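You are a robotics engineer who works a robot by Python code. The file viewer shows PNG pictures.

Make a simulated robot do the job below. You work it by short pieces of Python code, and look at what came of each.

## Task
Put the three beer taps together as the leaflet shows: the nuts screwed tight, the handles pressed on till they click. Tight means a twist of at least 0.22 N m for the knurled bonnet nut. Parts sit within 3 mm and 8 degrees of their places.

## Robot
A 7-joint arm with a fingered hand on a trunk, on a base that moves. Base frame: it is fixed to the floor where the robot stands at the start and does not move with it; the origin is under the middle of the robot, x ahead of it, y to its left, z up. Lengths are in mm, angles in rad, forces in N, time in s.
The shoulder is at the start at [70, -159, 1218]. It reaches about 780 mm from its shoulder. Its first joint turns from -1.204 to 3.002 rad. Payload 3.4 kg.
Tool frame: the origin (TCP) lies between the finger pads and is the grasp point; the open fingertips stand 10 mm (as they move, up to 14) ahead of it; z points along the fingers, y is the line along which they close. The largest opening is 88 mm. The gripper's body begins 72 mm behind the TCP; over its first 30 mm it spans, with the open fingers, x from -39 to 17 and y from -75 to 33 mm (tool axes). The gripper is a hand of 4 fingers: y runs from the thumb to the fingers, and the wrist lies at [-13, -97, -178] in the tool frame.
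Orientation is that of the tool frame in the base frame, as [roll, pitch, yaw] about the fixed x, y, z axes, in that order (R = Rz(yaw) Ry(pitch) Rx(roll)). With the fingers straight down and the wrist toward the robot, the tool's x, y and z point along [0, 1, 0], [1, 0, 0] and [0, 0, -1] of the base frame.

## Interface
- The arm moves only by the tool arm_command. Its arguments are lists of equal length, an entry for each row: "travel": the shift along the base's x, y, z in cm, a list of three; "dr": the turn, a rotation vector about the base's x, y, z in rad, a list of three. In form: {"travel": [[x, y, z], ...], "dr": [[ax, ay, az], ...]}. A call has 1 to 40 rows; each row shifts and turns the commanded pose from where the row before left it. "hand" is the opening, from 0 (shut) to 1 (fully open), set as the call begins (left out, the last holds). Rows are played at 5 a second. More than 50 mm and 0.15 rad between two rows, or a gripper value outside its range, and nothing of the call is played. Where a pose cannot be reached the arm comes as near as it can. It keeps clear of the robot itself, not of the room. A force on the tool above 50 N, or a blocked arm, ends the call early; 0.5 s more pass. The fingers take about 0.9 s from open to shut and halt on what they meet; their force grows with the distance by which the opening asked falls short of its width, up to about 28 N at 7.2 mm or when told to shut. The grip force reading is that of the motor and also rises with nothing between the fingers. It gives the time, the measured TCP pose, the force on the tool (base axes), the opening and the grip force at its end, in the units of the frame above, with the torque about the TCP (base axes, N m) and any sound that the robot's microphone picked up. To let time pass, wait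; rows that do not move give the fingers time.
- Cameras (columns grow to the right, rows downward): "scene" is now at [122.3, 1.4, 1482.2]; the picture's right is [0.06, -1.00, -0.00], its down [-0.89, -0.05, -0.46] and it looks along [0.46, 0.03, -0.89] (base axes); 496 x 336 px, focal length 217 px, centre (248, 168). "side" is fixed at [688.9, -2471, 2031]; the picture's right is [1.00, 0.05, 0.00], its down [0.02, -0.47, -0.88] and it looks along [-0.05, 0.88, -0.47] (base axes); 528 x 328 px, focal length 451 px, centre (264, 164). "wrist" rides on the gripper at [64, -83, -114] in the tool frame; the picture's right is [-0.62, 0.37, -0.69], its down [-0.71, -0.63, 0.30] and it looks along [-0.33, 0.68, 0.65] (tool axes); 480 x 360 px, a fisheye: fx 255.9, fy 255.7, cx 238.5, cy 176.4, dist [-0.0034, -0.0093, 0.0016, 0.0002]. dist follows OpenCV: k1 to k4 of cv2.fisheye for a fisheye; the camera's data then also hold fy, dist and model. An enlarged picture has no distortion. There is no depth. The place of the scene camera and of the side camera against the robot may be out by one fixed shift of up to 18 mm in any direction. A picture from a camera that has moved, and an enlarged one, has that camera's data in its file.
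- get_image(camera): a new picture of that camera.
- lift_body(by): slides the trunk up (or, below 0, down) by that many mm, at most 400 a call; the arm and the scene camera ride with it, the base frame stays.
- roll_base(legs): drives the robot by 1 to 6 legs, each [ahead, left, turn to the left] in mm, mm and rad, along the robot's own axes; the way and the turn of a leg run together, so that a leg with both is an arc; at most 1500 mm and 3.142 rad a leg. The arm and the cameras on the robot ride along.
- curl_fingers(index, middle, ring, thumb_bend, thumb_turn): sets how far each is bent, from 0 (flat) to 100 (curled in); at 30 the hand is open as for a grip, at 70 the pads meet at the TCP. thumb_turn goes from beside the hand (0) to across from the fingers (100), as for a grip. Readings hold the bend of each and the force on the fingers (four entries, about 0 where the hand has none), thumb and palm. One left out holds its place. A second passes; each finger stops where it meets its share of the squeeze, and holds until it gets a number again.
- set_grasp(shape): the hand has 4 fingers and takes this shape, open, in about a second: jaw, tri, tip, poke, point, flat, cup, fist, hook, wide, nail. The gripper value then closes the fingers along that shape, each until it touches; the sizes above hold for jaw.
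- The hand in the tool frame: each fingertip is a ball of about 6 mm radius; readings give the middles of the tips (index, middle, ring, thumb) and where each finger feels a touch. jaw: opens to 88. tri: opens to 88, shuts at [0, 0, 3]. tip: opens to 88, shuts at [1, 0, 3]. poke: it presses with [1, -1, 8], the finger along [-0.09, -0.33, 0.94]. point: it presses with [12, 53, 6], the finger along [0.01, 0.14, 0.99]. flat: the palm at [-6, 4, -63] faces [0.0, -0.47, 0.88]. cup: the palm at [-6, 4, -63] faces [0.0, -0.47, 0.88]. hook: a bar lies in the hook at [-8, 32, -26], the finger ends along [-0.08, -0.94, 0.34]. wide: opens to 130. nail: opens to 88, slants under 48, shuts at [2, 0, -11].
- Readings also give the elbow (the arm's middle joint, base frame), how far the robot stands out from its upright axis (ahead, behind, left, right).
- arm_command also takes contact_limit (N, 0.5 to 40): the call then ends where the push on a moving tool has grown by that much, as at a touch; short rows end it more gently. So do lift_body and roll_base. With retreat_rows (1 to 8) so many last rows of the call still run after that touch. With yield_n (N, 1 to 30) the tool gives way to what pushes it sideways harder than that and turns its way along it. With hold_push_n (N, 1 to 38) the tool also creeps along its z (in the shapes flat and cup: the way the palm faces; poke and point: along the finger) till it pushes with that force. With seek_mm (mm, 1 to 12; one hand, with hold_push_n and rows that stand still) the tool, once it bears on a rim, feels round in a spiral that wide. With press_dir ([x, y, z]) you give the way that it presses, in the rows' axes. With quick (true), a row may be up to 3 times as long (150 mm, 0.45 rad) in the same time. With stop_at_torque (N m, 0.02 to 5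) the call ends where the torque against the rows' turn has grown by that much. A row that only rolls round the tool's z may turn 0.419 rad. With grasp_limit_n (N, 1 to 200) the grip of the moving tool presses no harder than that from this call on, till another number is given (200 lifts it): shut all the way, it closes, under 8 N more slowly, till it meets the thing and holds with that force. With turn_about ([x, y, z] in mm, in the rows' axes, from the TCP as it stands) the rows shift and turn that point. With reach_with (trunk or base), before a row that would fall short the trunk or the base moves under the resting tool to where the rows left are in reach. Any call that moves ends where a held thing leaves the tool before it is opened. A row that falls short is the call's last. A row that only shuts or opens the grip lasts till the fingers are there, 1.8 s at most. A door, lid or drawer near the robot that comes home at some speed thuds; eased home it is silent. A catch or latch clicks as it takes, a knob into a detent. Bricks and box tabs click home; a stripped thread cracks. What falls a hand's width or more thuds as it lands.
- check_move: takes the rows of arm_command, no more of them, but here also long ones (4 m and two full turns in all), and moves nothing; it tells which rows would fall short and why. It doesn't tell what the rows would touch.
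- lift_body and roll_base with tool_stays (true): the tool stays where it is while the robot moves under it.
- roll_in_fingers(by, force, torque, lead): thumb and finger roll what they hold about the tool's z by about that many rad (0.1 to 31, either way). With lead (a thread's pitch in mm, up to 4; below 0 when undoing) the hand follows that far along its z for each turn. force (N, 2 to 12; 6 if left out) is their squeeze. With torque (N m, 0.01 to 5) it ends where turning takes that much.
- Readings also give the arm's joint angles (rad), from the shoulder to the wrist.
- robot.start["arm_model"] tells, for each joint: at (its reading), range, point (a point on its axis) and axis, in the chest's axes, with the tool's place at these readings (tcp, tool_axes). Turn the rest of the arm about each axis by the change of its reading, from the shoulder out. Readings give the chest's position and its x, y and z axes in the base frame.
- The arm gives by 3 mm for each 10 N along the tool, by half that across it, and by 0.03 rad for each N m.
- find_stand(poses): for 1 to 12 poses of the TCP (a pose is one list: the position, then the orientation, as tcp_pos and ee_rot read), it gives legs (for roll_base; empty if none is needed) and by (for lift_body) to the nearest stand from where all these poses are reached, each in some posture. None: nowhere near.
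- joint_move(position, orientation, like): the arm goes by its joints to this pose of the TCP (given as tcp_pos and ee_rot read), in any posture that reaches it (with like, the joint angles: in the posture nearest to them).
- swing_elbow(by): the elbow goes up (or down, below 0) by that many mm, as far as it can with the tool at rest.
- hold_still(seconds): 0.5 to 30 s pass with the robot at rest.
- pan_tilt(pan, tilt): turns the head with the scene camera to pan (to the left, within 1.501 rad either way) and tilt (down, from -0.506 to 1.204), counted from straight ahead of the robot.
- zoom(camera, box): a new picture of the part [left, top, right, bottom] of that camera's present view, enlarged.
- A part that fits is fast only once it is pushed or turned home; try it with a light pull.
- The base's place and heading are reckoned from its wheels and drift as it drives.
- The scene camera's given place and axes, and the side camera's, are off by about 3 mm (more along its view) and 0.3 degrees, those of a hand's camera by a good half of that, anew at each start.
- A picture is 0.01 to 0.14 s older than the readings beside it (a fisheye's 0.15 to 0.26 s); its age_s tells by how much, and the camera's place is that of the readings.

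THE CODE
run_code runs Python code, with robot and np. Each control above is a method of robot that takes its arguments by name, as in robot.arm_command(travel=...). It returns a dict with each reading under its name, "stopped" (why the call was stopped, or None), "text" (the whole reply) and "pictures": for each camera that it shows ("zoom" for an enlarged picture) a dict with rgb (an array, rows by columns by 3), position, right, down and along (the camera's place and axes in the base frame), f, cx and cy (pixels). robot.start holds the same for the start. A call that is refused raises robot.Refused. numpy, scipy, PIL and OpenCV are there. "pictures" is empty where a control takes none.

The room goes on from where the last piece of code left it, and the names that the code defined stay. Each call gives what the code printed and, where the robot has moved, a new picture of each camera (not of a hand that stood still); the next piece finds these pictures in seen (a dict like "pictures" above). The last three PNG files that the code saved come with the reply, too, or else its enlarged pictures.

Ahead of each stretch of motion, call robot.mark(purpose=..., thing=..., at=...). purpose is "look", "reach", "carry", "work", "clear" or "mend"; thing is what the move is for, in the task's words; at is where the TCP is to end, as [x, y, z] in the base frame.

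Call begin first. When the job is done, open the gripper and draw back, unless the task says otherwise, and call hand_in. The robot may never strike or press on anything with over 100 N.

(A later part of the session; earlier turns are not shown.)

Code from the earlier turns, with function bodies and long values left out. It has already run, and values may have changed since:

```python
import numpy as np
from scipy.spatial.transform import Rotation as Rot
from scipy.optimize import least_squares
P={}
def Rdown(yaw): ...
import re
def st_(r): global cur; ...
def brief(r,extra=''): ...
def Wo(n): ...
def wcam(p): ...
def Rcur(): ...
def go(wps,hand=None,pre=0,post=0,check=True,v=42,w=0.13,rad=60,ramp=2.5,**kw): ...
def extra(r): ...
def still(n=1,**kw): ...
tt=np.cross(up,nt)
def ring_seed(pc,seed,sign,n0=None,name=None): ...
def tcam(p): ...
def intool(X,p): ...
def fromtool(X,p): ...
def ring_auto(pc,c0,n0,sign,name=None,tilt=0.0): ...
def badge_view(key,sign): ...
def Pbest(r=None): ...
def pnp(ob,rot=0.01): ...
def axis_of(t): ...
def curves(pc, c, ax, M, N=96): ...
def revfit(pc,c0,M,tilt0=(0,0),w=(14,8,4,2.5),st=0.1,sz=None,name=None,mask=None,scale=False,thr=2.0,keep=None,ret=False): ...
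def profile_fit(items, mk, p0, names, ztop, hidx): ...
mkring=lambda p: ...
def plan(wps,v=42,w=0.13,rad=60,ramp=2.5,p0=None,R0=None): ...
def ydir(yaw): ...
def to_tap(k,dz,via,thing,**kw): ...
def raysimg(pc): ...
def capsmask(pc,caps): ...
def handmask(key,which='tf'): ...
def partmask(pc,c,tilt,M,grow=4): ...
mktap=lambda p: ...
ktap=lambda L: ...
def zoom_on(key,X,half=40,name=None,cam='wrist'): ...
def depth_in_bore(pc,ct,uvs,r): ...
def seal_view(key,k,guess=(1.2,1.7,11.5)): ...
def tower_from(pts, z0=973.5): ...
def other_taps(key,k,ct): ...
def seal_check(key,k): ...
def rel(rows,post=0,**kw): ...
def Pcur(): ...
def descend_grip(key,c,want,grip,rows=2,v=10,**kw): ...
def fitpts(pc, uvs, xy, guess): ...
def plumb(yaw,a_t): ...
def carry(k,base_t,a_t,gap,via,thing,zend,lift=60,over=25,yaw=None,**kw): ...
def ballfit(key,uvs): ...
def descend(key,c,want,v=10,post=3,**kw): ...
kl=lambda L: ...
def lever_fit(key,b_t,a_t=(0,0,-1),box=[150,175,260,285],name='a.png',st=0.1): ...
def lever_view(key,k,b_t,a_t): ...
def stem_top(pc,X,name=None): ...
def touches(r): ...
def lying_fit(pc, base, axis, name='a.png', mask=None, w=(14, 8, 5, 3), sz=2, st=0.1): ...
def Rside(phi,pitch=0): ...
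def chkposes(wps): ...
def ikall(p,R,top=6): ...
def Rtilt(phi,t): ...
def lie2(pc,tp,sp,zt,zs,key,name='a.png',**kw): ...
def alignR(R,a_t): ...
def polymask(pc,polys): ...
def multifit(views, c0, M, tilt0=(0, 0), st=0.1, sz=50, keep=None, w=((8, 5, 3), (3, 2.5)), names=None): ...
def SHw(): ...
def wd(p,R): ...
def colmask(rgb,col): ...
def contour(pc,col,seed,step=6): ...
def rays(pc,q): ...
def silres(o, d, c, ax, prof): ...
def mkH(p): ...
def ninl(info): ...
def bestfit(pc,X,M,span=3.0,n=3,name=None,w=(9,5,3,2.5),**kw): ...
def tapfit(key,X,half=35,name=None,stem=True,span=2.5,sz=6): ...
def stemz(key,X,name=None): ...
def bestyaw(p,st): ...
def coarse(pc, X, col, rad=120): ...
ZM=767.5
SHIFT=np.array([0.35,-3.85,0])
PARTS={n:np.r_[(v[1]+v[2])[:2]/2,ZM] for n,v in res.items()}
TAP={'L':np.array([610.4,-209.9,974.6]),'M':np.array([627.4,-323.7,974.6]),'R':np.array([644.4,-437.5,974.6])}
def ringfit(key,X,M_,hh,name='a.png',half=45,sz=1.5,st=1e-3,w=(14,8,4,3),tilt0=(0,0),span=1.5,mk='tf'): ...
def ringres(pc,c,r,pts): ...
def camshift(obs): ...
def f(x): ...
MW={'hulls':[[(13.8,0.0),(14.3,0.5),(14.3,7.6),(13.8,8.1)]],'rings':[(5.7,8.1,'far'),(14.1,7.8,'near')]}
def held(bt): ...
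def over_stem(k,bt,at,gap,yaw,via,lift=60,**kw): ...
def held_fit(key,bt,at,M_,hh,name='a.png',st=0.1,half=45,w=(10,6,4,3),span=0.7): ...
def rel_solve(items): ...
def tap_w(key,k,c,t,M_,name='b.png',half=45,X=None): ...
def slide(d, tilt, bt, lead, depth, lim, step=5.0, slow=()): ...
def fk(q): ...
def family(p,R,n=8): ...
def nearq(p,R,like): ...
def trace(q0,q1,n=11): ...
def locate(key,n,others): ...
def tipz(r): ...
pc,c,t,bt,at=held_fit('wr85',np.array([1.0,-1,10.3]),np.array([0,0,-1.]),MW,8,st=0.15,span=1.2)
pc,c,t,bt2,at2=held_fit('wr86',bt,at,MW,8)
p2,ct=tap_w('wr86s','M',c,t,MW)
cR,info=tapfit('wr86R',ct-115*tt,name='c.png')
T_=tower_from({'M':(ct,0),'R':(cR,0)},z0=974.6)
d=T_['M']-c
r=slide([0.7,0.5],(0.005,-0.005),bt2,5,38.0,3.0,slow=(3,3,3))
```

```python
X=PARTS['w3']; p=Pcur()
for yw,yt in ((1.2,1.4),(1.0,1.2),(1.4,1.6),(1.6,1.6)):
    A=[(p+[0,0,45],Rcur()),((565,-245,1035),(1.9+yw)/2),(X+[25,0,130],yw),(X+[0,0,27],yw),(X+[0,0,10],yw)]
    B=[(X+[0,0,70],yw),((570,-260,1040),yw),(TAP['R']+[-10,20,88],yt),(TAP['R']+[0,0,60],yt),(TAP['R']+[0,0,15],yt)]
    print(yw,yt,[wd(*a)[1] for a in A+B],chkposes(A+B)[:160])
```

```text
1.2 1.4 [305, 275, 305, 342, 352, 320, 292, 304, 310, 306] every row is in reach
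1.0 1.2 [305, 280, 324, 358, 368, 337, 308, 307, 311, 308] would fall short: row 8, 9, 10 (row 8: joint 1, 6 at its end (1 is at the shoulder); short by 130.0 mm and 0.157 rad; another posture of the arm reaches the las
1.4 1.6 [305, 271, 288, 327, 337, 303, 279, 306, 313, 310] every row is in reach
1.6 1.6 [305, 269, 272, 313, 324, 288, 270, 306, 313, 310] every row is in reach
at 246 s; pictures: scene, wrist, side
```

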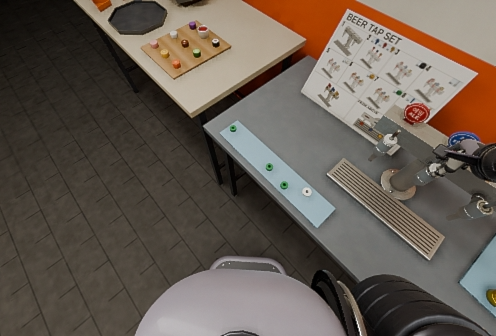

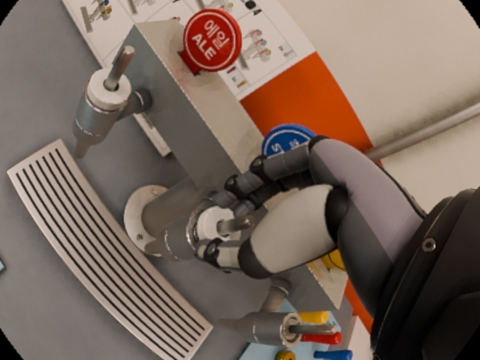

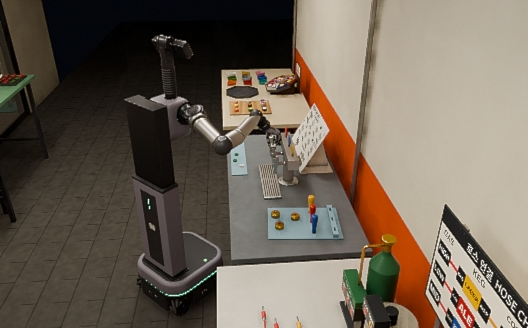

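```python
robot.mark(purpose='clear',thing='white washer',at=(p+[0,0,45]).round().tolist())
r=still(1,hand=0.47)
robot.mark(purpose='reach',thing='white washer',at=(X+[0,0,10]).round().tolist())
r=go([(p+[0,0,52],Rcur()),((562,-245,1040),1.65),(X+[20,0,125],1.4),(X+[0,0,27],1.4)],post=3,rad=50)
print(r['joint angles'],r['elbow'])
c=locate('wr88','w3',('g3','g2'))
ps=zoom_on('sc88',TAP['M']+[0,0,10],40,cam='scene',name='b.png')
```

```text
t=247.7 tcp [ 629.8 -324.6  991.6] rot [3.132, -0.044, 1.896] F [-0.3 -0.4 -0.2] T [-0.02 -0.03 -0.01] open 41.5 ff 0.1 stopped: None
   >> mean force: [-0.11, -0.29, 0.04]
   >> joints allow a turn about the tool's z of: [1.396, -0.524]
rows 17 t=251.2 tcp [ 440.6 -167.5  794.9] rot [-3.141, 0.002, 1.402] F [-0.3 -0.8  0.4] T [ 0.02  0.02 -0.03] open 41.5 ff 0.0 stopped: None
   >> mean force: [0.37, -0.18, -0.21]
   >> joints allow a turn about the tool's z of: [4.189, -5.236]
[1.407, 0.803, 1.021, 2.129, 0.749, 1.655, -0.496] [513.9, -346.8, 1118.6]
wr88 [ 442.07 -170.55  768.31] tilt [-0.0, 0.0] inl 122/200 rms 0.28 scale 1.0000 tool [-2.62  1.69 26.22]
wr88g3 [ 395.39 -112.79  768.94] tilt [-0.0, 0.0] inl 207/278 rms 0.37 scale 1.0000 tool [ 46.46 -54.05  25.49]
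wr88g2 [394.67 -33.14 768.38] tilt [0.0, 0.0] inl 40/343 rms 0.28 scale 1.0000 tool [124.84 -68.17  25.82]
[ 2.15 -3.01 -0.57] 0.08157537924347835 tool [-3.32  2.49 27.61]
at 251 s; pictures: scene, wrist, side, a.png, b.png
```

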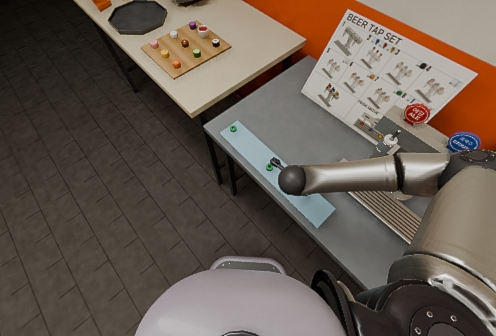

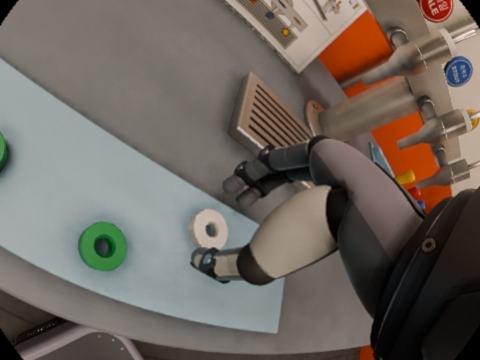

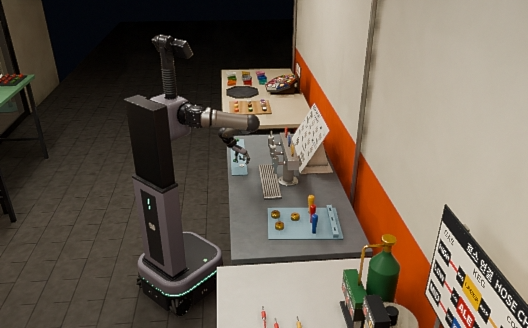

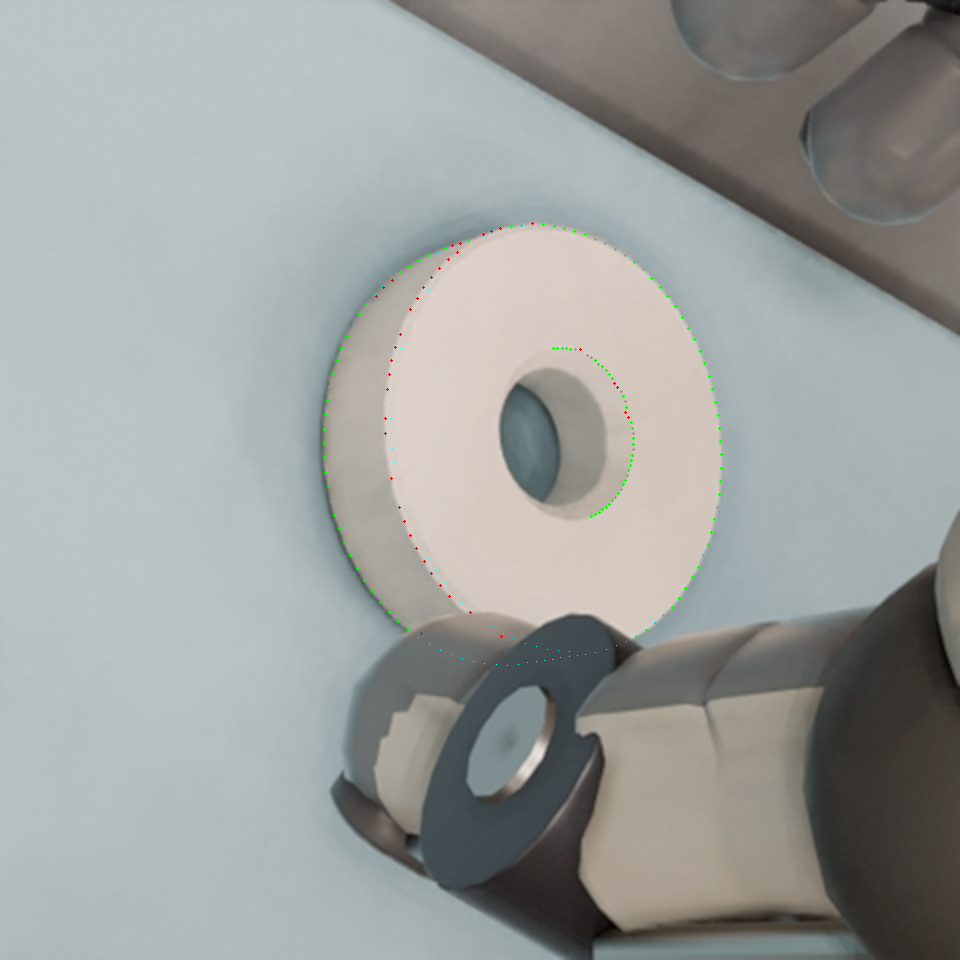

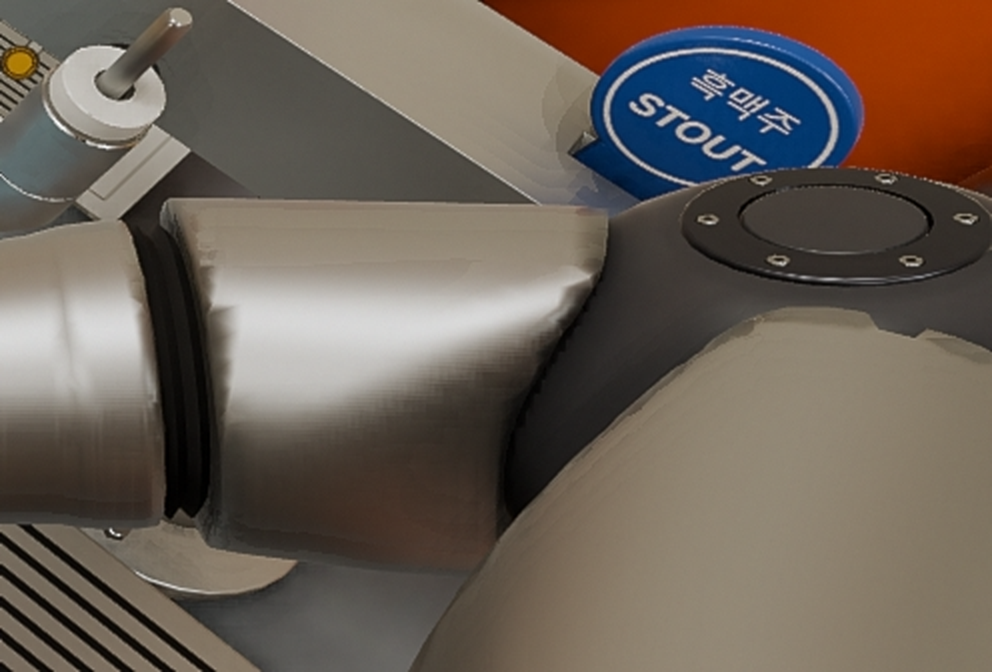

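```python
r=descend('wr88',c,(0.5,1.0,9.8),post=3); extra(r); print(r['finger forces'])
pc,c,t=ringfit('wr89',held([0.7,0.6,10]),MW,8,st=1e-3,sz=3,mk='t')
```

```text
[  0.8   -4.07 -17.8 ] t=252.7 tcp [ 441.8 -170.8  776.2] rot [-3.141, 0.002, 1.402] F [-0.2  0.3  1.6] T [ 0.01  0.02 -0.01] open 41.5 ff 0.0 stopped: None
   >> mean force: [0.08, 0.33, 1.37]
   >> touch: [-, [-11.1, 25.9, 10.6], -, [3.6, -31.4, 9.9]]
   >> joints allow a turn about the tool's z of: [4.189, -5.236]
[0.1, 0.7, 0.0, 0.0, 0.7, 0.0]
wr89 [ 440.17 -169.88  769.4 ] tilt [0.0, 0.0] inl 154/213 rms 0.31 scale 1.0000 tool [ 1.33 -0.16  9.76]
at 253 s; pictures: scene, wrist, side, a.png
```

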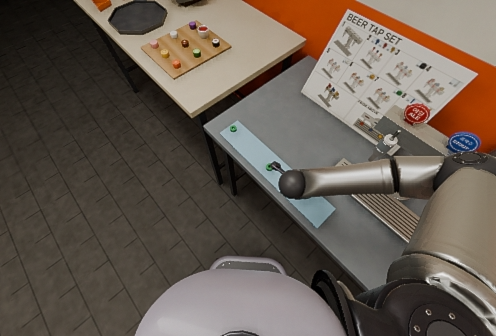

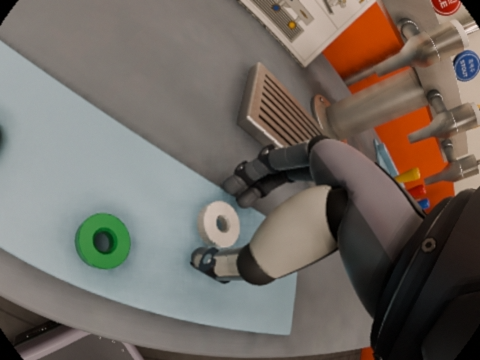

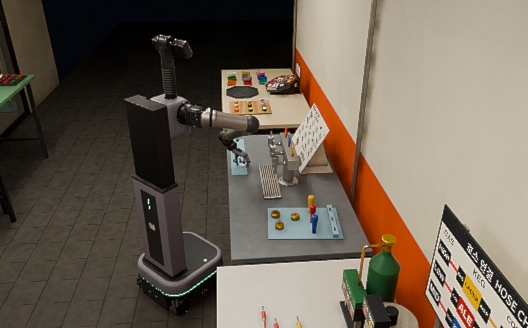

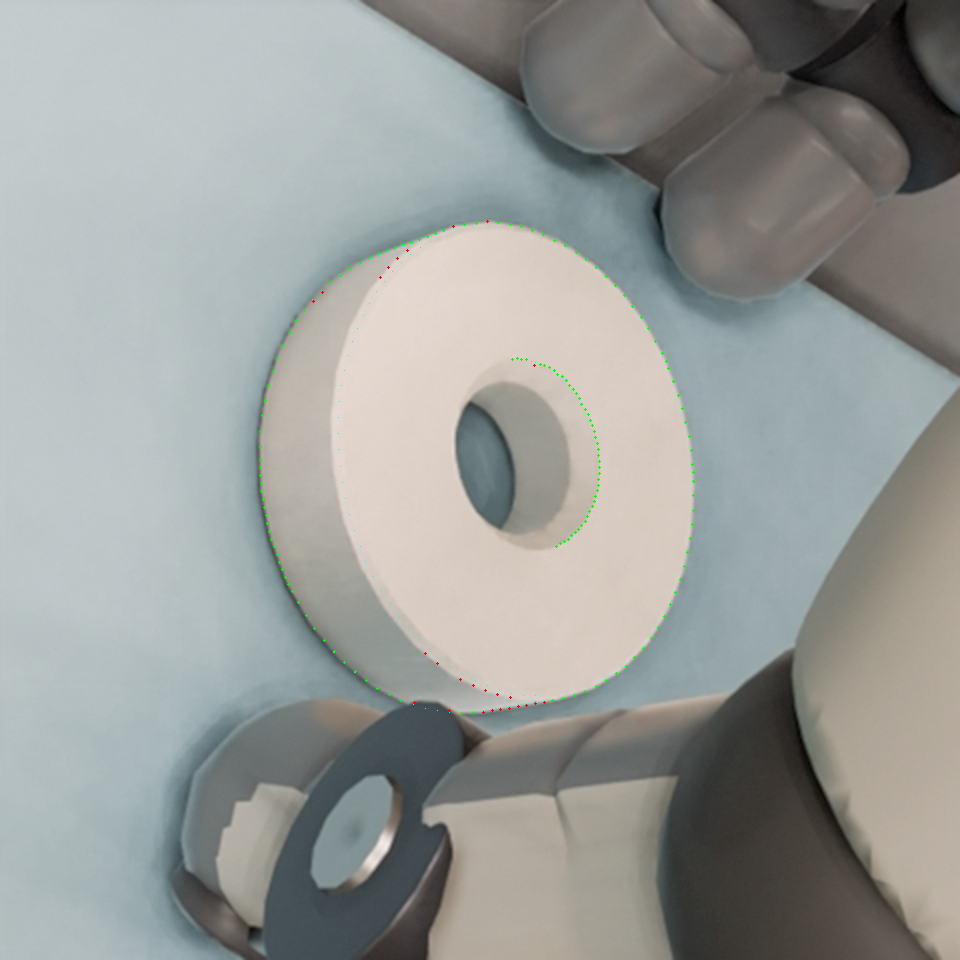

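```python
r=rel([[0,0,0.7]],post=5,hand=0,grasp_limit_n=5); print(r['finger forces'],tipz(r))
if r['finger_force']>3.0 and r['opening']>14:
    robot.mark(purpose='carry',thing='white washer',at=(TAP['R']+[0,0,18]).round().tolist())
    r=rel([[0,0,3],[0,0,4],[0,0,4]],post=2); print(r['finger forces'],tipz(r))
pc,c,t,bt,at=held_fit('wr90',np.array([0.7,-1,10.3]),np.array([0,0,-1.]),MW,8,st=0.15,span=1.2); print(bt,at)
```

```text
t=254.5 tcp [ 441.5 -170.1  778.4] rot [-3.141, 0.002, 1.402] F [1.4 0.5 2.3] T [0.01 0.09 0.04] open 25.5 ff 3.2 stopped: None
   >> mean force: [0.26, 0.09, 1.63]
   >> touch: [-, [-5.4, 13.5, 3.2], -, [1.6, -17.1, 4.6]]
   >> joints allow a turn about the tool's z of: [4.189, -5.236]
[0.0, 2.4, 0.0, 0.0, 4.0, 0.1] [[6.6, 19.8, 3.1], [-6.9, 17.5, 3.6], [-20.9, -5.1, -50.8], [0.2, -19.1, 2.2]]
 t=255.6 tcp [ 441.9 -171.3  788.7] rot [-3.141, 0.002, 1.402] F [ 0.2  0.1 -1.4] T [-0.03  0.   -0.02] open 25.5 ff 2.7 stopped: None
   >> mean force: [-0.04, 0.17, 0.07]
   >> touch: [-, [-5.1, 12.7, 3.1], -, [0.8, -13.6, 2.6]]
   >> joints allow a turn about the tool's z of: [4.189, -5.236]
[0.0, 1.9, 0.0, 0.1, 1.9, 0.1] [[6.6, 19.8, 3.1], [-6.9, 17.5, 3.6], [-21.2, -5.4, -51.8], [-0.5, -18.7, 2.8]]
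wr90 [ 441.57 -169.72  778.31] tilt [-0.011, 0.01] inl 110/209 rms 0.26 scale 1.0000 tool [1.98 0.56 9.74]
[1.98 0.56 9.74] [ 0.01  0.01 -1.  ]
at 256 s; pictures: scene, wrist, side, a.png
```

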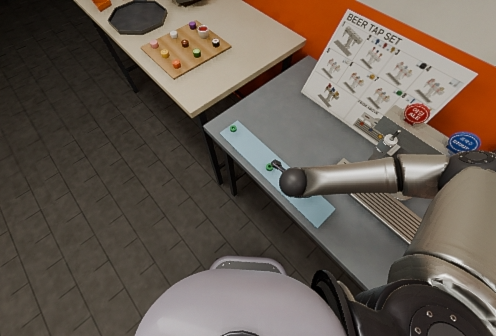

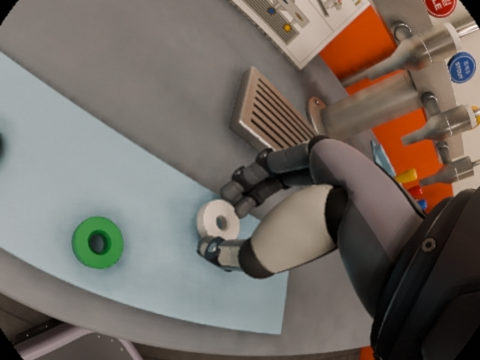

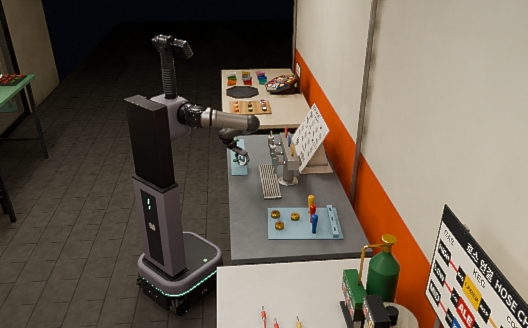

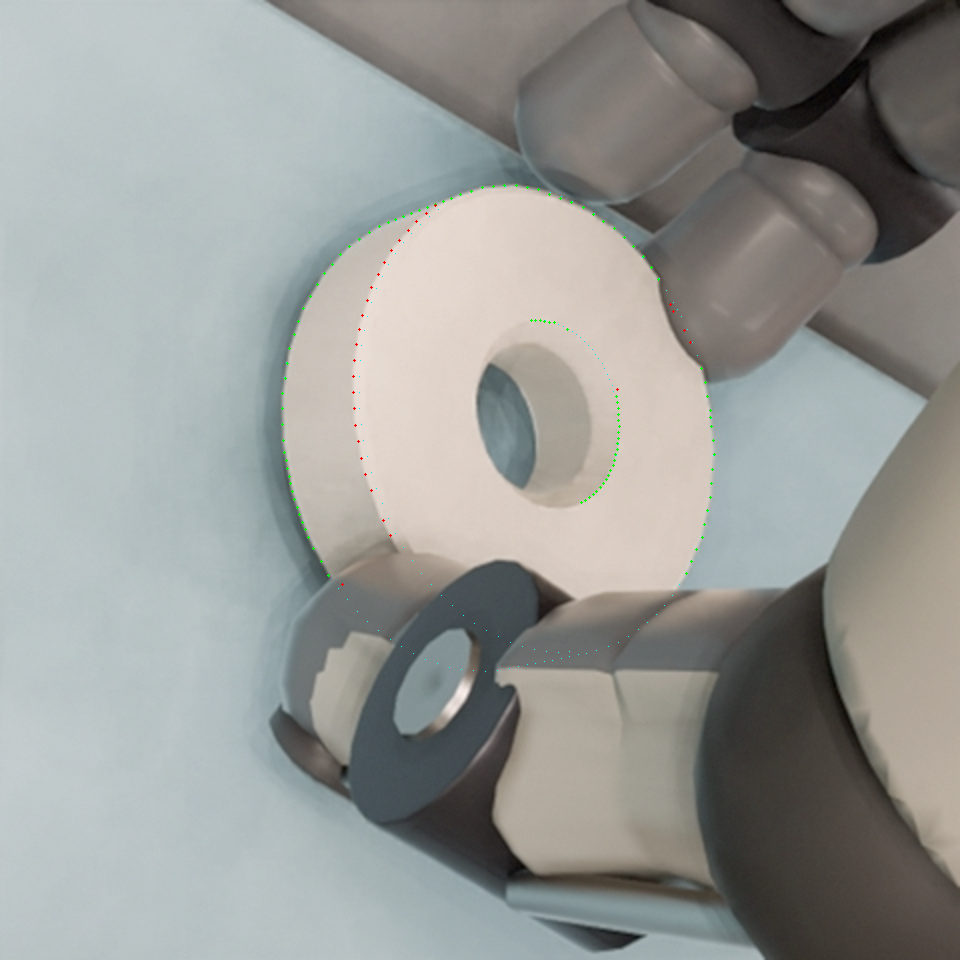

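```python
r=still(3,hand=0,grasp_limit_n=7); print(r['finger forces'],tipz(r))
pc,c,t,bt,at=held_fit('wr91',bt,at,MW,8,st=0.15,span=1.2); print(bt,at)
```

```text
t=256.3 tcp [ 442.  -171.1  788.9] rot [-3.141, 0.002, 1.402] F [-0.4 -0.2  0.3] T [0.02 0.05 0.03] open 25.5 ff 2.6 stopped: None
   >> mean force: [-0.29, -0.1, 0.23]
   >> touch: [-, [-5.2, 12.7, 2.8], -, [0.5, -13.9, 2.9]]
   >> joints allow a turn about the tool's z of: [4.189, -5.236]
[0.0, 1.9, 0.0, 0.0, 1.9, 0.1] [[6.6, 19.8, 3.1], [-6.9, 17.5, 3.6], [-21.2, -5.4, -51.8], [-0.5, -18.7, 2.8]]
wr91 [ 441.81 -169.47  778.52] tilt [-0.01, 0.009] inl 107/211 rms 0.24 scale 1.0000 tool [1.99 0.56 9.73]
[1.99 0.56 9.73] [ 0.01  0.01 -1.  ]
at 256 s; pictures: scene, wrist, side, a.png
```

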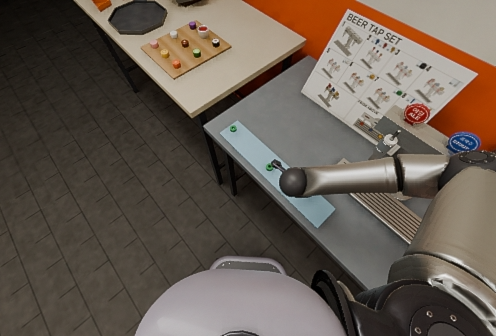

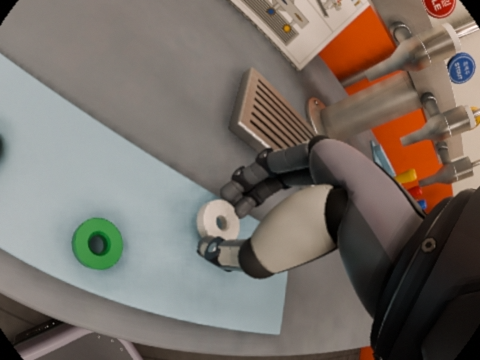

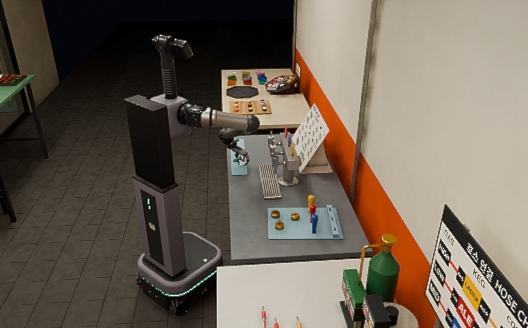

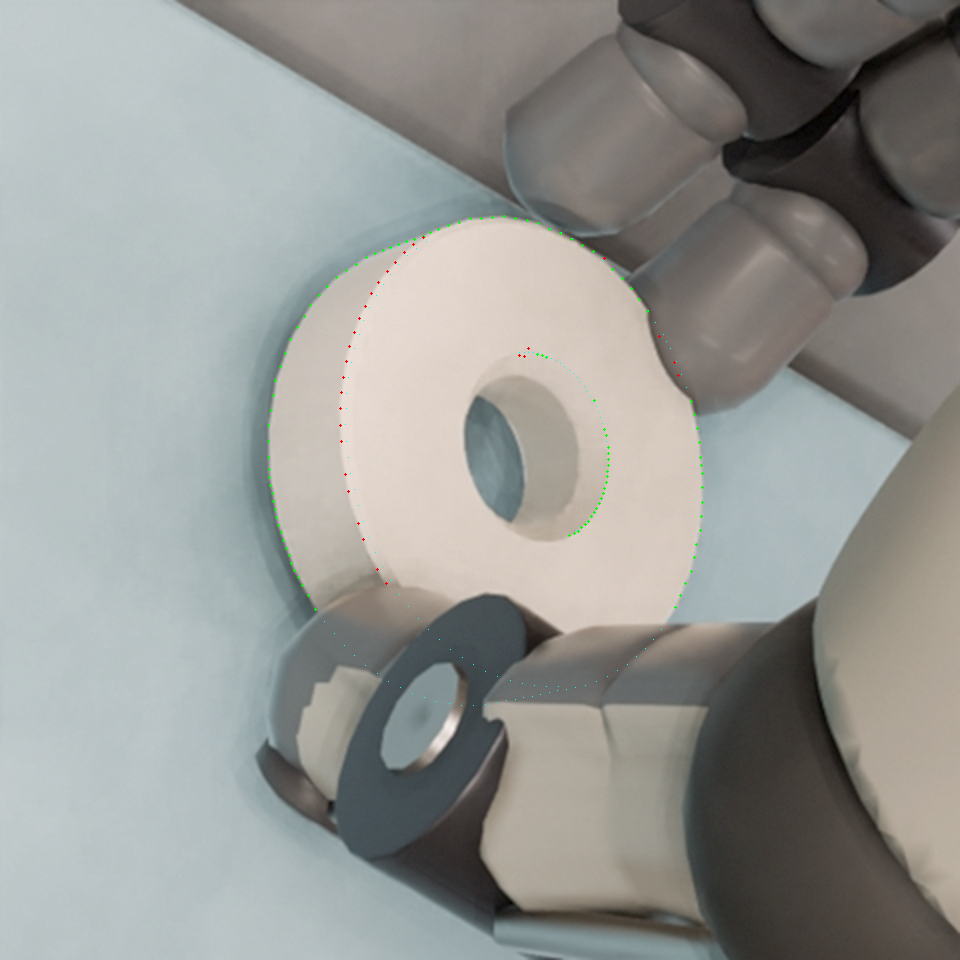

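```python
print(cur['bend'])
r=st_(robot.curl_fingers(index=66)); brief(r); extra(r); print(r['bend'],r['finger forces'],tipz(r))
pc,c,t,bt,at=held_fit('wr92',bt,at,MW,8,st=0.15,span=1.5); print(bt,at)
```

```text
[57.0, 60.0, 99.0, 59.0, 100.0]
 t=257.2 tcp [ 442.  -171.1  788.8] rot [-3.141, 0.002, 1.402] F [-0.2 -0.5  0.2] T [-0.02  0.01  0.  ] open 22.6 ff 2.5 stopped: None
   >> mean force: [0.08, 0.16, -0.32]
   >> touch: [[4.8, 12.9, 2.9], [-5.4, 12.2, 2.4], -, [0.2, -14.3, 2.0]]
[59.0, 61.0, 99.0, 58.0, 100.0] [0.5, 2.1, 0.0, 0.0, 2.7, 0.0] [[4.5, 17.7, 3.5], [-8.0, 15.9, 2.5], [-21.2, -5.4, -51.8], [0.0, -19.0, 2.1]]
wr92 [ 441.37 -169.94  778.43] tilt [-0.021, 0.028] inl 102/212 rms 0.28 scale 1.0000 tool [1.46 0.3  9.71]
[1.46 0.3  9.71] [ 0.02  0.03 -1.  ]
at 257 s; pictures: scene, wrist, side, a.png
```

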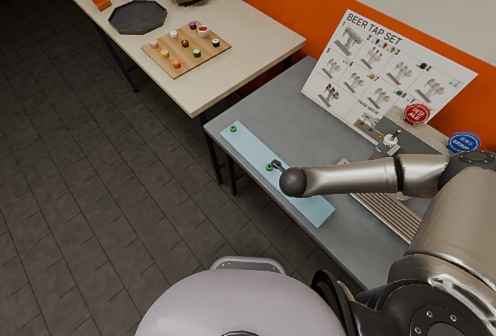

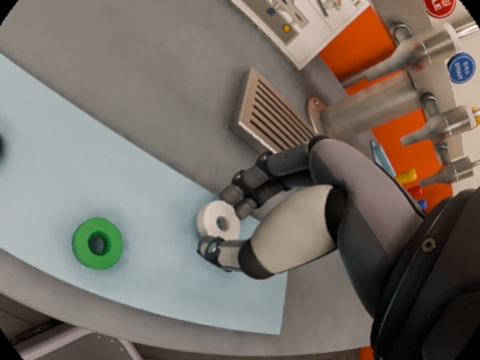

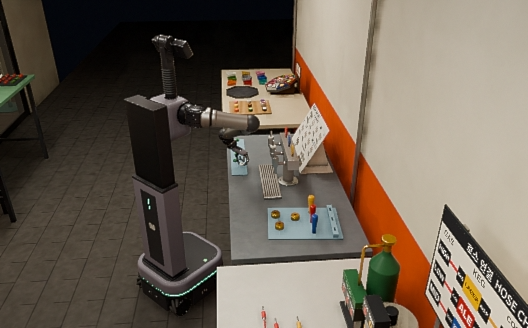

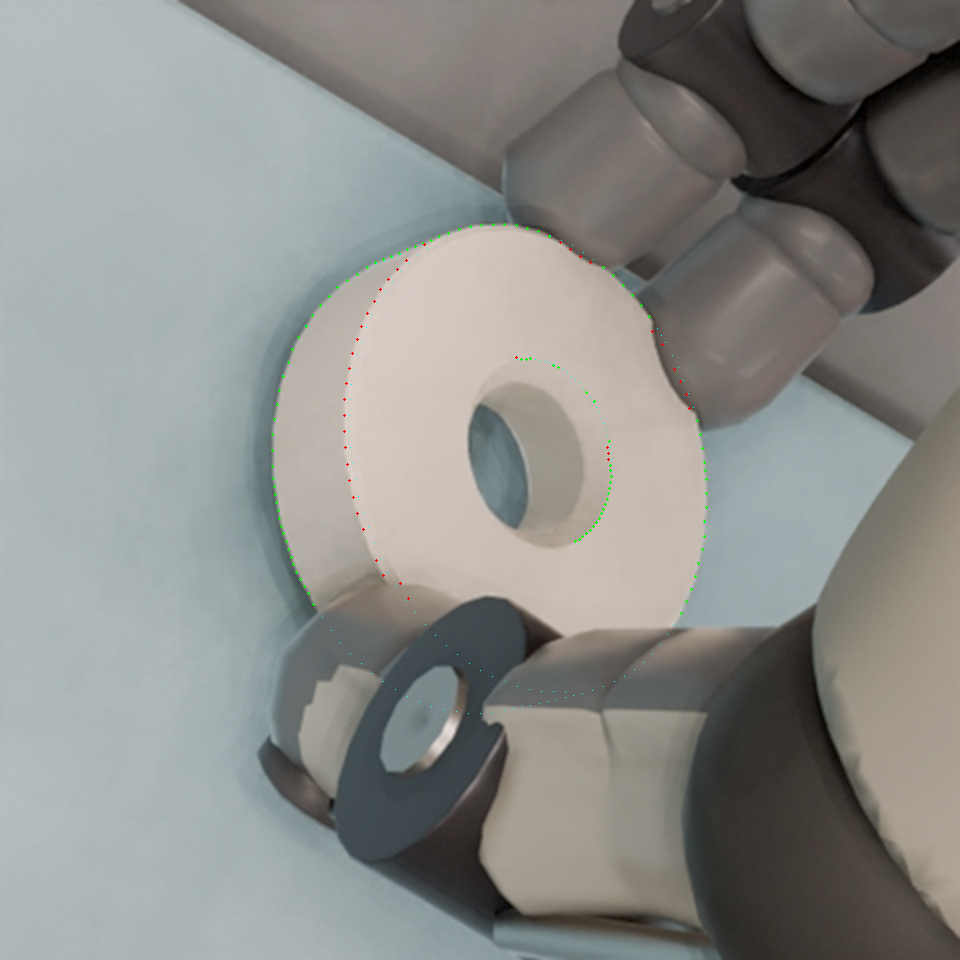

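```python
r=over_stem('R',bt,at,9,1.6,[((565,-255,1052),1.45)],rad=70)
print(r['joint angles'],r['elbow'],r['finger forces'])
pc,c,t,bt2,at2=held_fit('wr93',bt,at,MW,8)
p2,ct=tap_w('wr93s','R',c,t,MW)
pj=zoom_on('wr93M',TAP['M']+[0,0,5],35); m=partmask(pj,TAP['M'],(0,0),dict(hulls=[[(4.3,8.),(4.3,41.5)]]),grow=10)
cw,tw,info=bestfit(pj,ct+115*tt,MW,span=2,st=0.05,sz=3,mask=m,name='c.png'); print(cw,tw,info,cw-ct)
```

```text
rows 19 t=261.2 tcp [ 643.5 -439.6 1033.2] rot [3.119, -0.02, 1.595] F [ 0.7  0.2 -0.7] T [-0.01  0.    0.01] open 22.4 ff 2.5 stopped: None
   >> mean force: [-0.26, -0.21, -0.24]
   >> touch: [[5.3, 12.6, 2.7], [-6.2, 12.6, 2.2], -, [0.0, -14.2, 2.2]]
   >> joints allow a turn about the tool's z of: [1.571, -0.524]
[2.086, 2.236, 1.45, 2.215, 0.997, 1.52, -2.342] [357.6, -654.3, 1095.4] [0.5, 2.0, 0.0, 0.0, 2.7, 0.1]
wr93 [ 644.17 -437.45 1024.57] tilt [-0.007, 0.003] inl 118/212 rms 0.30 scale 1.0000 tool [1.83 0.22 9.6 ]
tap [ 646.2  -438.99  974.67] inl 101/222 rms 0.24 scale 1.0000 tap-part [  2.03  -1.54 -49.89]
[ 627.6  -326.42  976.7 ] [ 0.02 -0.02] inl 123/193 rms 0.31 scale 1.0000 [-18.6  112.57   2.03]
at 261 s; pictures: scene, wrist, side, a.png, b.png, c.png
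```

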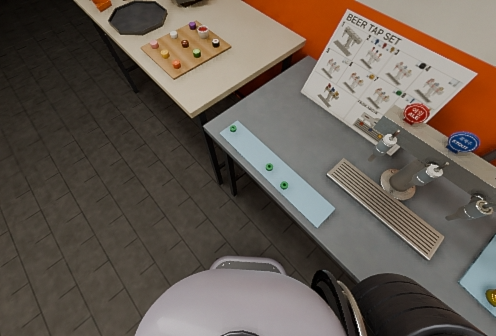

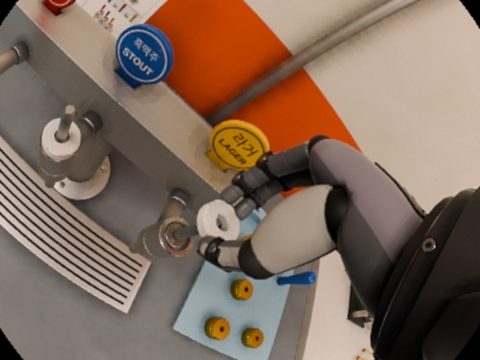

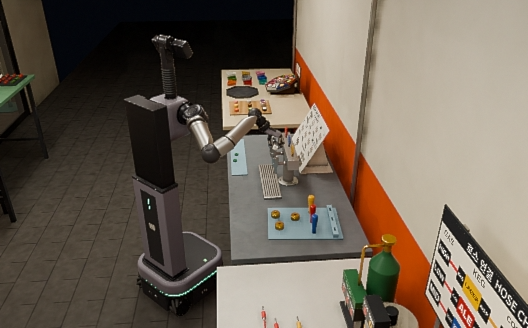

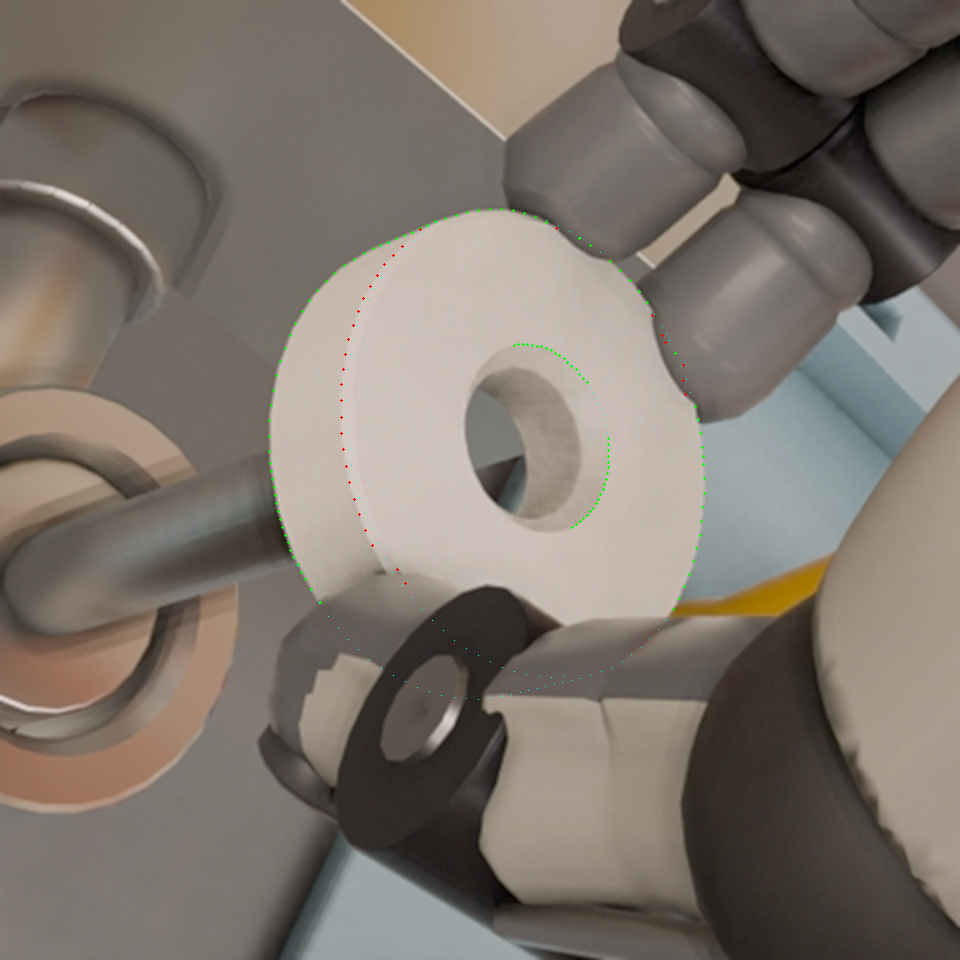

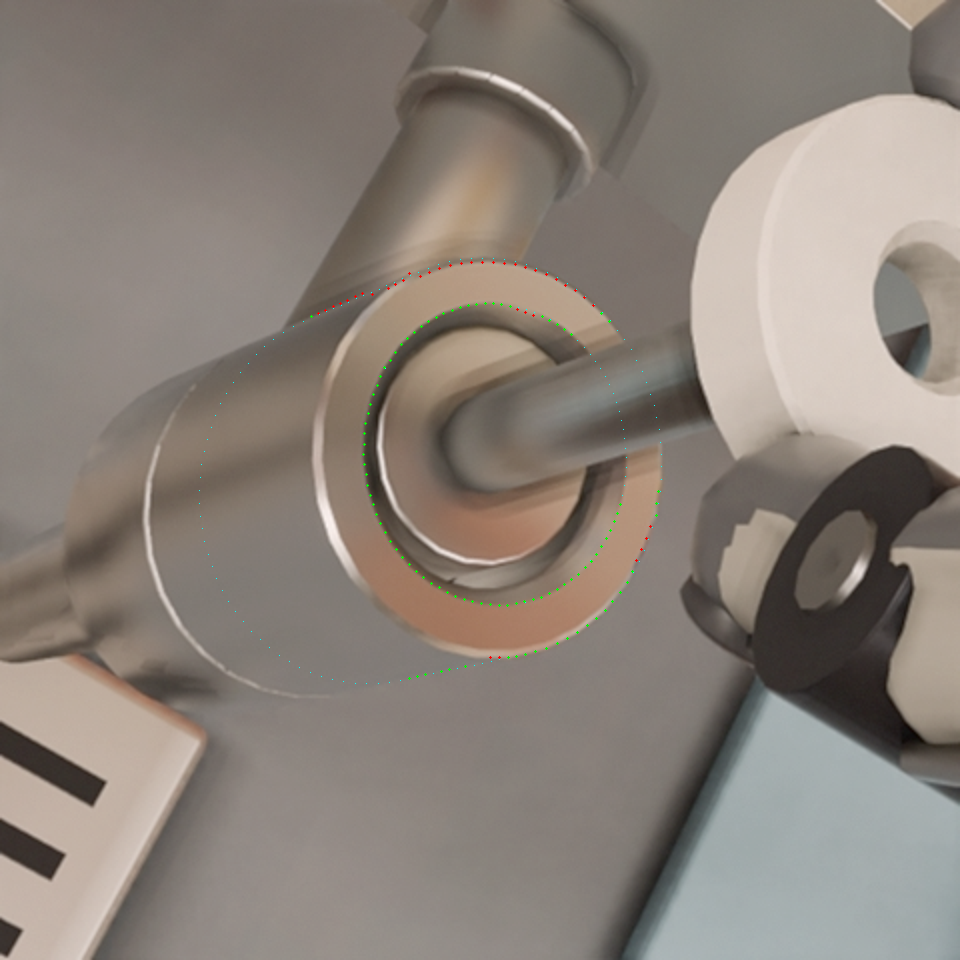

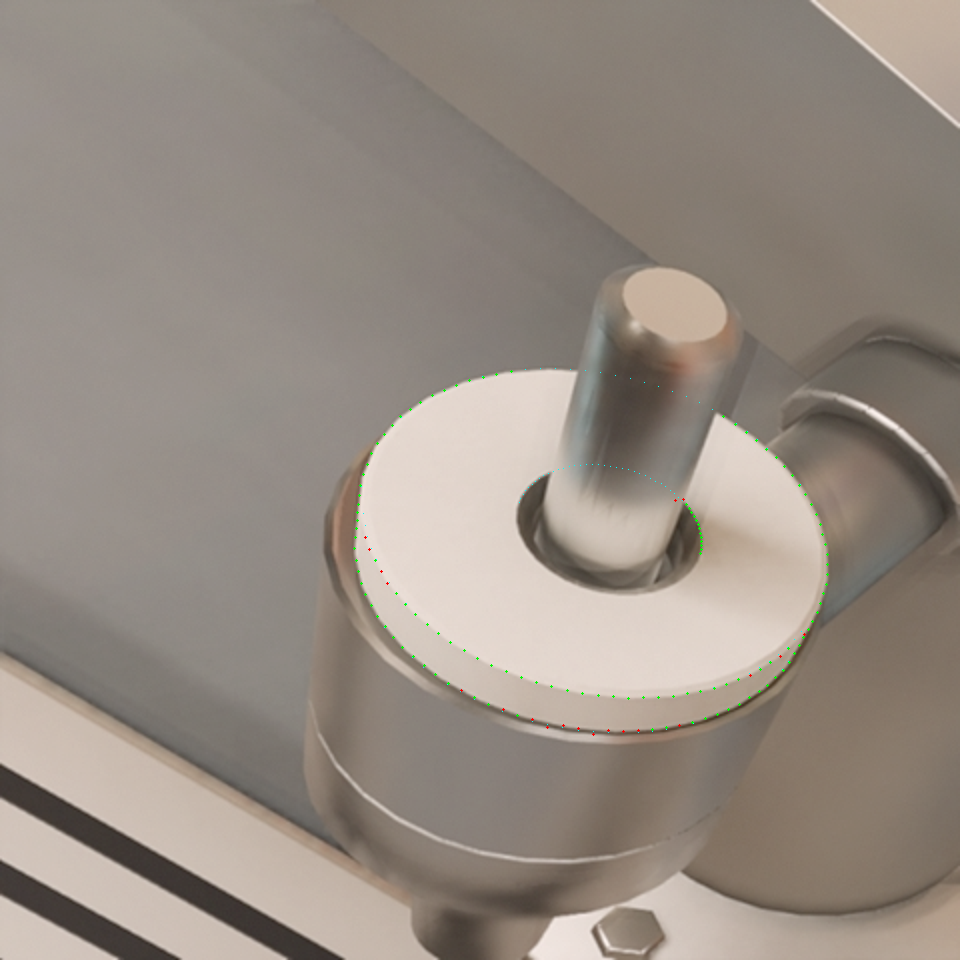

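```python
NUT={n:np.r_[(Wo('nut'+n)+SHIFT)[:2],ZM] for n in 'ABC'}
for n in 'ABC': zoom_on('wr93n'+n,NUT[n]+[0,0,12],22)
zoom_on('sc93A',NUT['A']+[0,0,12],20,cam='scene')
r=slide([1.9,-1.3],(-0.005,0.003),bt2,5,38.0,2.5,slow=(3,3,3))
pc=zoom_on('wr94',Pcur(),60,name='a.png')
```

```text
t=263.9 tcp [ 646.4 -441.   990.5] rot [3.112, -0.03, 1.595] F [-0.1 -0.3  0.2] T [ 0.04 -0.01  0.01] open 22.4 ff 2.8 stopped: None
   >> touch: [[5.1, 13.1, 3.2], [-6.3, 11.9, 2.6], -, [-0.9, -14.2, 2.2]]
   >> joints allow a turn about the tool's z of: [1.92, -0.524]
went down 42.7 of 43.0
at 264 s; pictures: scene, wrist, side, a.png
```

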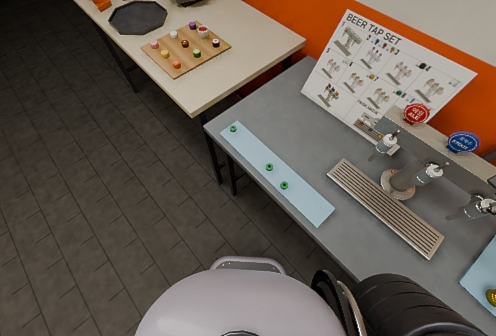

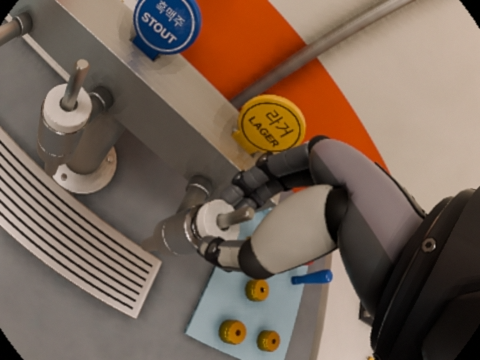

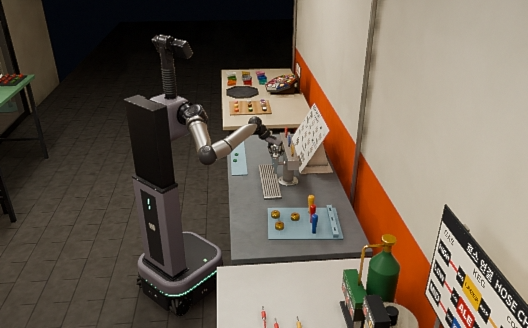

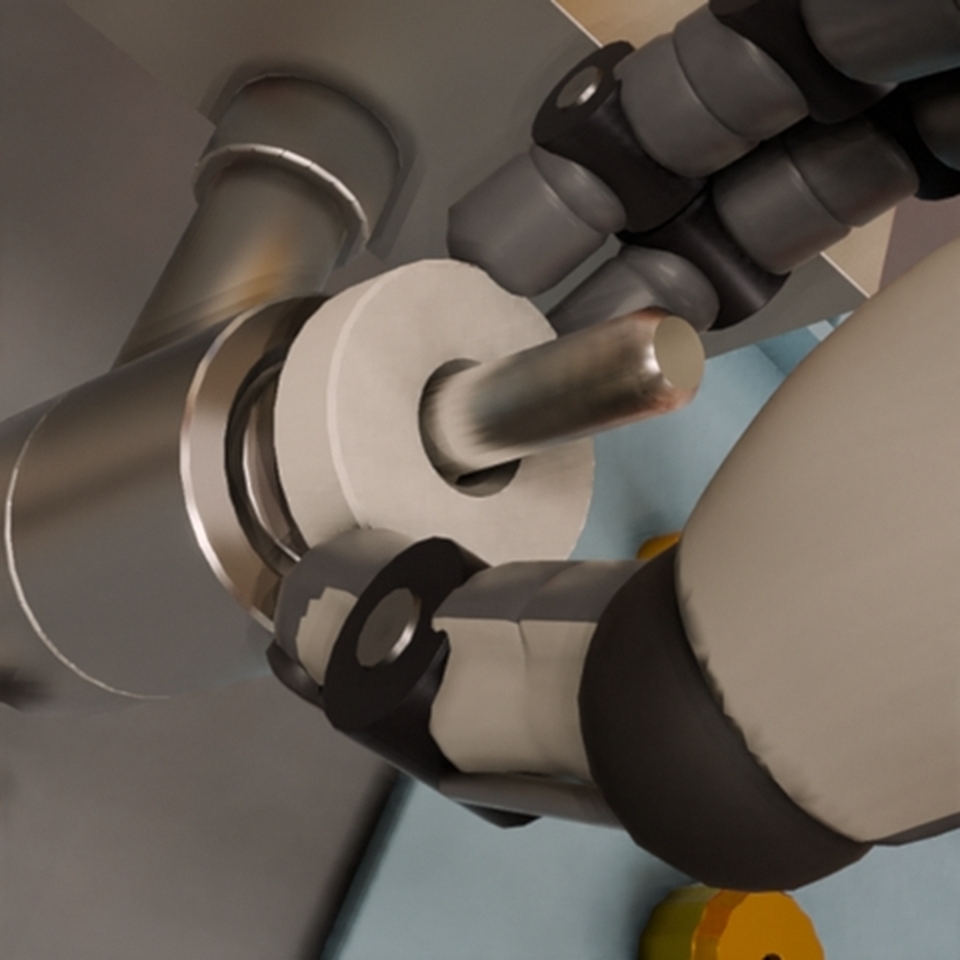

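```python
pn=wcam(P['wr68n'])
G=[[(527,277),(582,303),(630,362),(668,445),(683,533),(681,622),(657,706),(613,762),(555,777),(494,752),(440,686),(402,593),(388,492),(397,398),(427,323),(474,282)],
   [(418,258),(369,303),(335,378),(323,485),(340,600),(381,707),(440,778),(515,803)],[(308,262),(255,305),(217,380),(205,465),(216,580),(255,682),(315,750)],
   [(533,441),(560,457),(578,492),(582,535),(570,575),(545,588),(518,570),(500,530),(497,490),(510,455)]]
def f(x):
    c=np.r_[x[:2],767.2]; Rt,h,R,hs,rh=x[2:]
    return np.r_[ringres(pn,c+[0,0,h],Rt,G[0]),ringres(pn,c+[0,0,hs],R,G[1]),ringres(pn,c,R,G[2]),ringres(pn,c+[0,0,h],rh,G[3])]
s=least_squares(f,[657,-664,18,24,21,19,5]); print(s.x,np.abs(s.fun).max())
print(ringres(pn,np.r_[s.x[:2],767.2+s.x[3]-3],s.x[6],[(554,520),(548,480),(530,450),(545,570)]),ringres(pn,np.r_[s.x[:2],767.2+s.x[3]-4],s.x[6],[(554,520),(548,480),(530,450),(545,570)]))
def rows_of(wps):
    p0=Pcur(); R0=Rcur(); tr=[];dr=[]
    for p,R in wps:
        R=R if isinstance(R,Rot) else Rot.from_matrix(Rdown(R))
        tr.append(list((np.array(p,float)-p0)/10)); dr.append((R*R0.inv()).as_rotvec().tolist()); p0=np.array(p,float); R0=R
    return tr,dr
def turn_range(A,k,y0,dy,n,z=12):
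    t=chkposes(A+[(TAP[k]+[0,0,z],y0+dy*(i+1)) for i in range(n)])
    if 'every row' in t: return round(y0+dy*n,2),'all'
    i=int(re.search(r'row (\d+)',t).group(1))-len(A); return round(y0+dy*(i-1),2),t[t.find('('):][:60]
p=Pcur()
for k,n_ in (('L','C'),('M','B'),('R','A')):
    X=NUT[n_]
    for y0 in (1.6,2.2,2.8,3.4):
        A=[(p+[0,0,50],Rcur()),((650,-540,1030),1.4),(X+[0,0,120],1.2),(X+[0,0,13],1.2),(X+[0,0,130],1.2),((660,-520,1070),(1.2+y0)/2),(TAP[k]+[0,0,90],y0),(TAP[k]+[0,0,12],y0)]
        print(k,y0,turn_range(A,k,y0,-0.3,22),turn_range(A,k,y0,0.3,12))
```

```text
[ 655.45 -665.04   19.5    23.57   21.98   17.56    5.67] 0.2560320504068976
[np.float64(-0.8228210418557849), np.float64(-0.48623273108166654), np.float64(-0.17675787631141038), np.float64(-0.24085185654102403)] [np.float64(0.21097577124757283), np.float64(0.4276652345358709), np.float64(0.3402951381147812), np.float64(0.42250003947247006)]
L 1.6 (-3.2, '(row 25: joint 1, 7 at its end (1 is at the shoulder); short') (2.5, '(row 12: joint 7 at its end (1 is at the shoulder); short by')
L 2.2 (-3.2, '(row 27: joint 7 at its end (1 is at the shoulder); short by') (2.5, '(row 10: joint 7 at its end (1 is at the shoulder); short by')
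L 2.8 (3.7, '(row 6: joint 7 at its end (1 is at the shoulder); short by ') (1.9, '(row 6: joint 7 at its end (1 is at the shoulder); short by ')
L 3.4 (4.3, '(row 6: joint 7 at its end (1 is at the shoulder); short by ') (2.5, '(row 6: joint 7 at its end (1 is at the shoulder); short by ')
M 1.6 (-3.8, '(row 27: joint 1, 7 at its end (1 is at the shoulder); short') (2.5, '(row 12: joint 7 at its end (1 is at the shoulder); short by')
M 2.2 (-3.8, '(row 29: joint 1, 7 at its end (1 is at the shoulder); short') (2.5, '(row 10: joint 7 at its end (1 is at the shoulder); short by')
M 2.8 (3.7, '(row 6: joint 7 at its end (1 is at the shoulder); short by ') (1.9, '(row 6: joint 7 at its end (1 is at the shoulder); short by ')
M 3.4 (4.3, '(row 6: joint 7 at its end (1 is at the shoulder); short by ') (2.5, '(row 6: joint 7 at its end (1 is at the shoulder); short by ')
R 1.6 (-0.2, '(row 15: joint 3, 6 at its end (1 is at the shoulder); short') (2.2, '(row 11: joint 7 at its end (1 is at the shoulder); short by')
R 2.2 (2.8, '(row 7: joint 7 at its end (1 is at the shoulder); short by ') (1.6, '(row 7: joint 7 at its end (1 is at the shoulder); short by ')
R 2.8 (3.7, '(row 6: joint 7 at its end (1 is at the shoulder); short by ') (1.9, '(row 6: joint 7 at its end (1 is at the shoulder); short by ')
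R 3.4 (-0.2, '(row 21: joint 3, 6 at its end (1 is at the shoulder); short') (4.6, '(row 13: joint 3, 6 at its end (1 is at the shoulder); short')
at 264 s; pictures: scene, wrist, side
```

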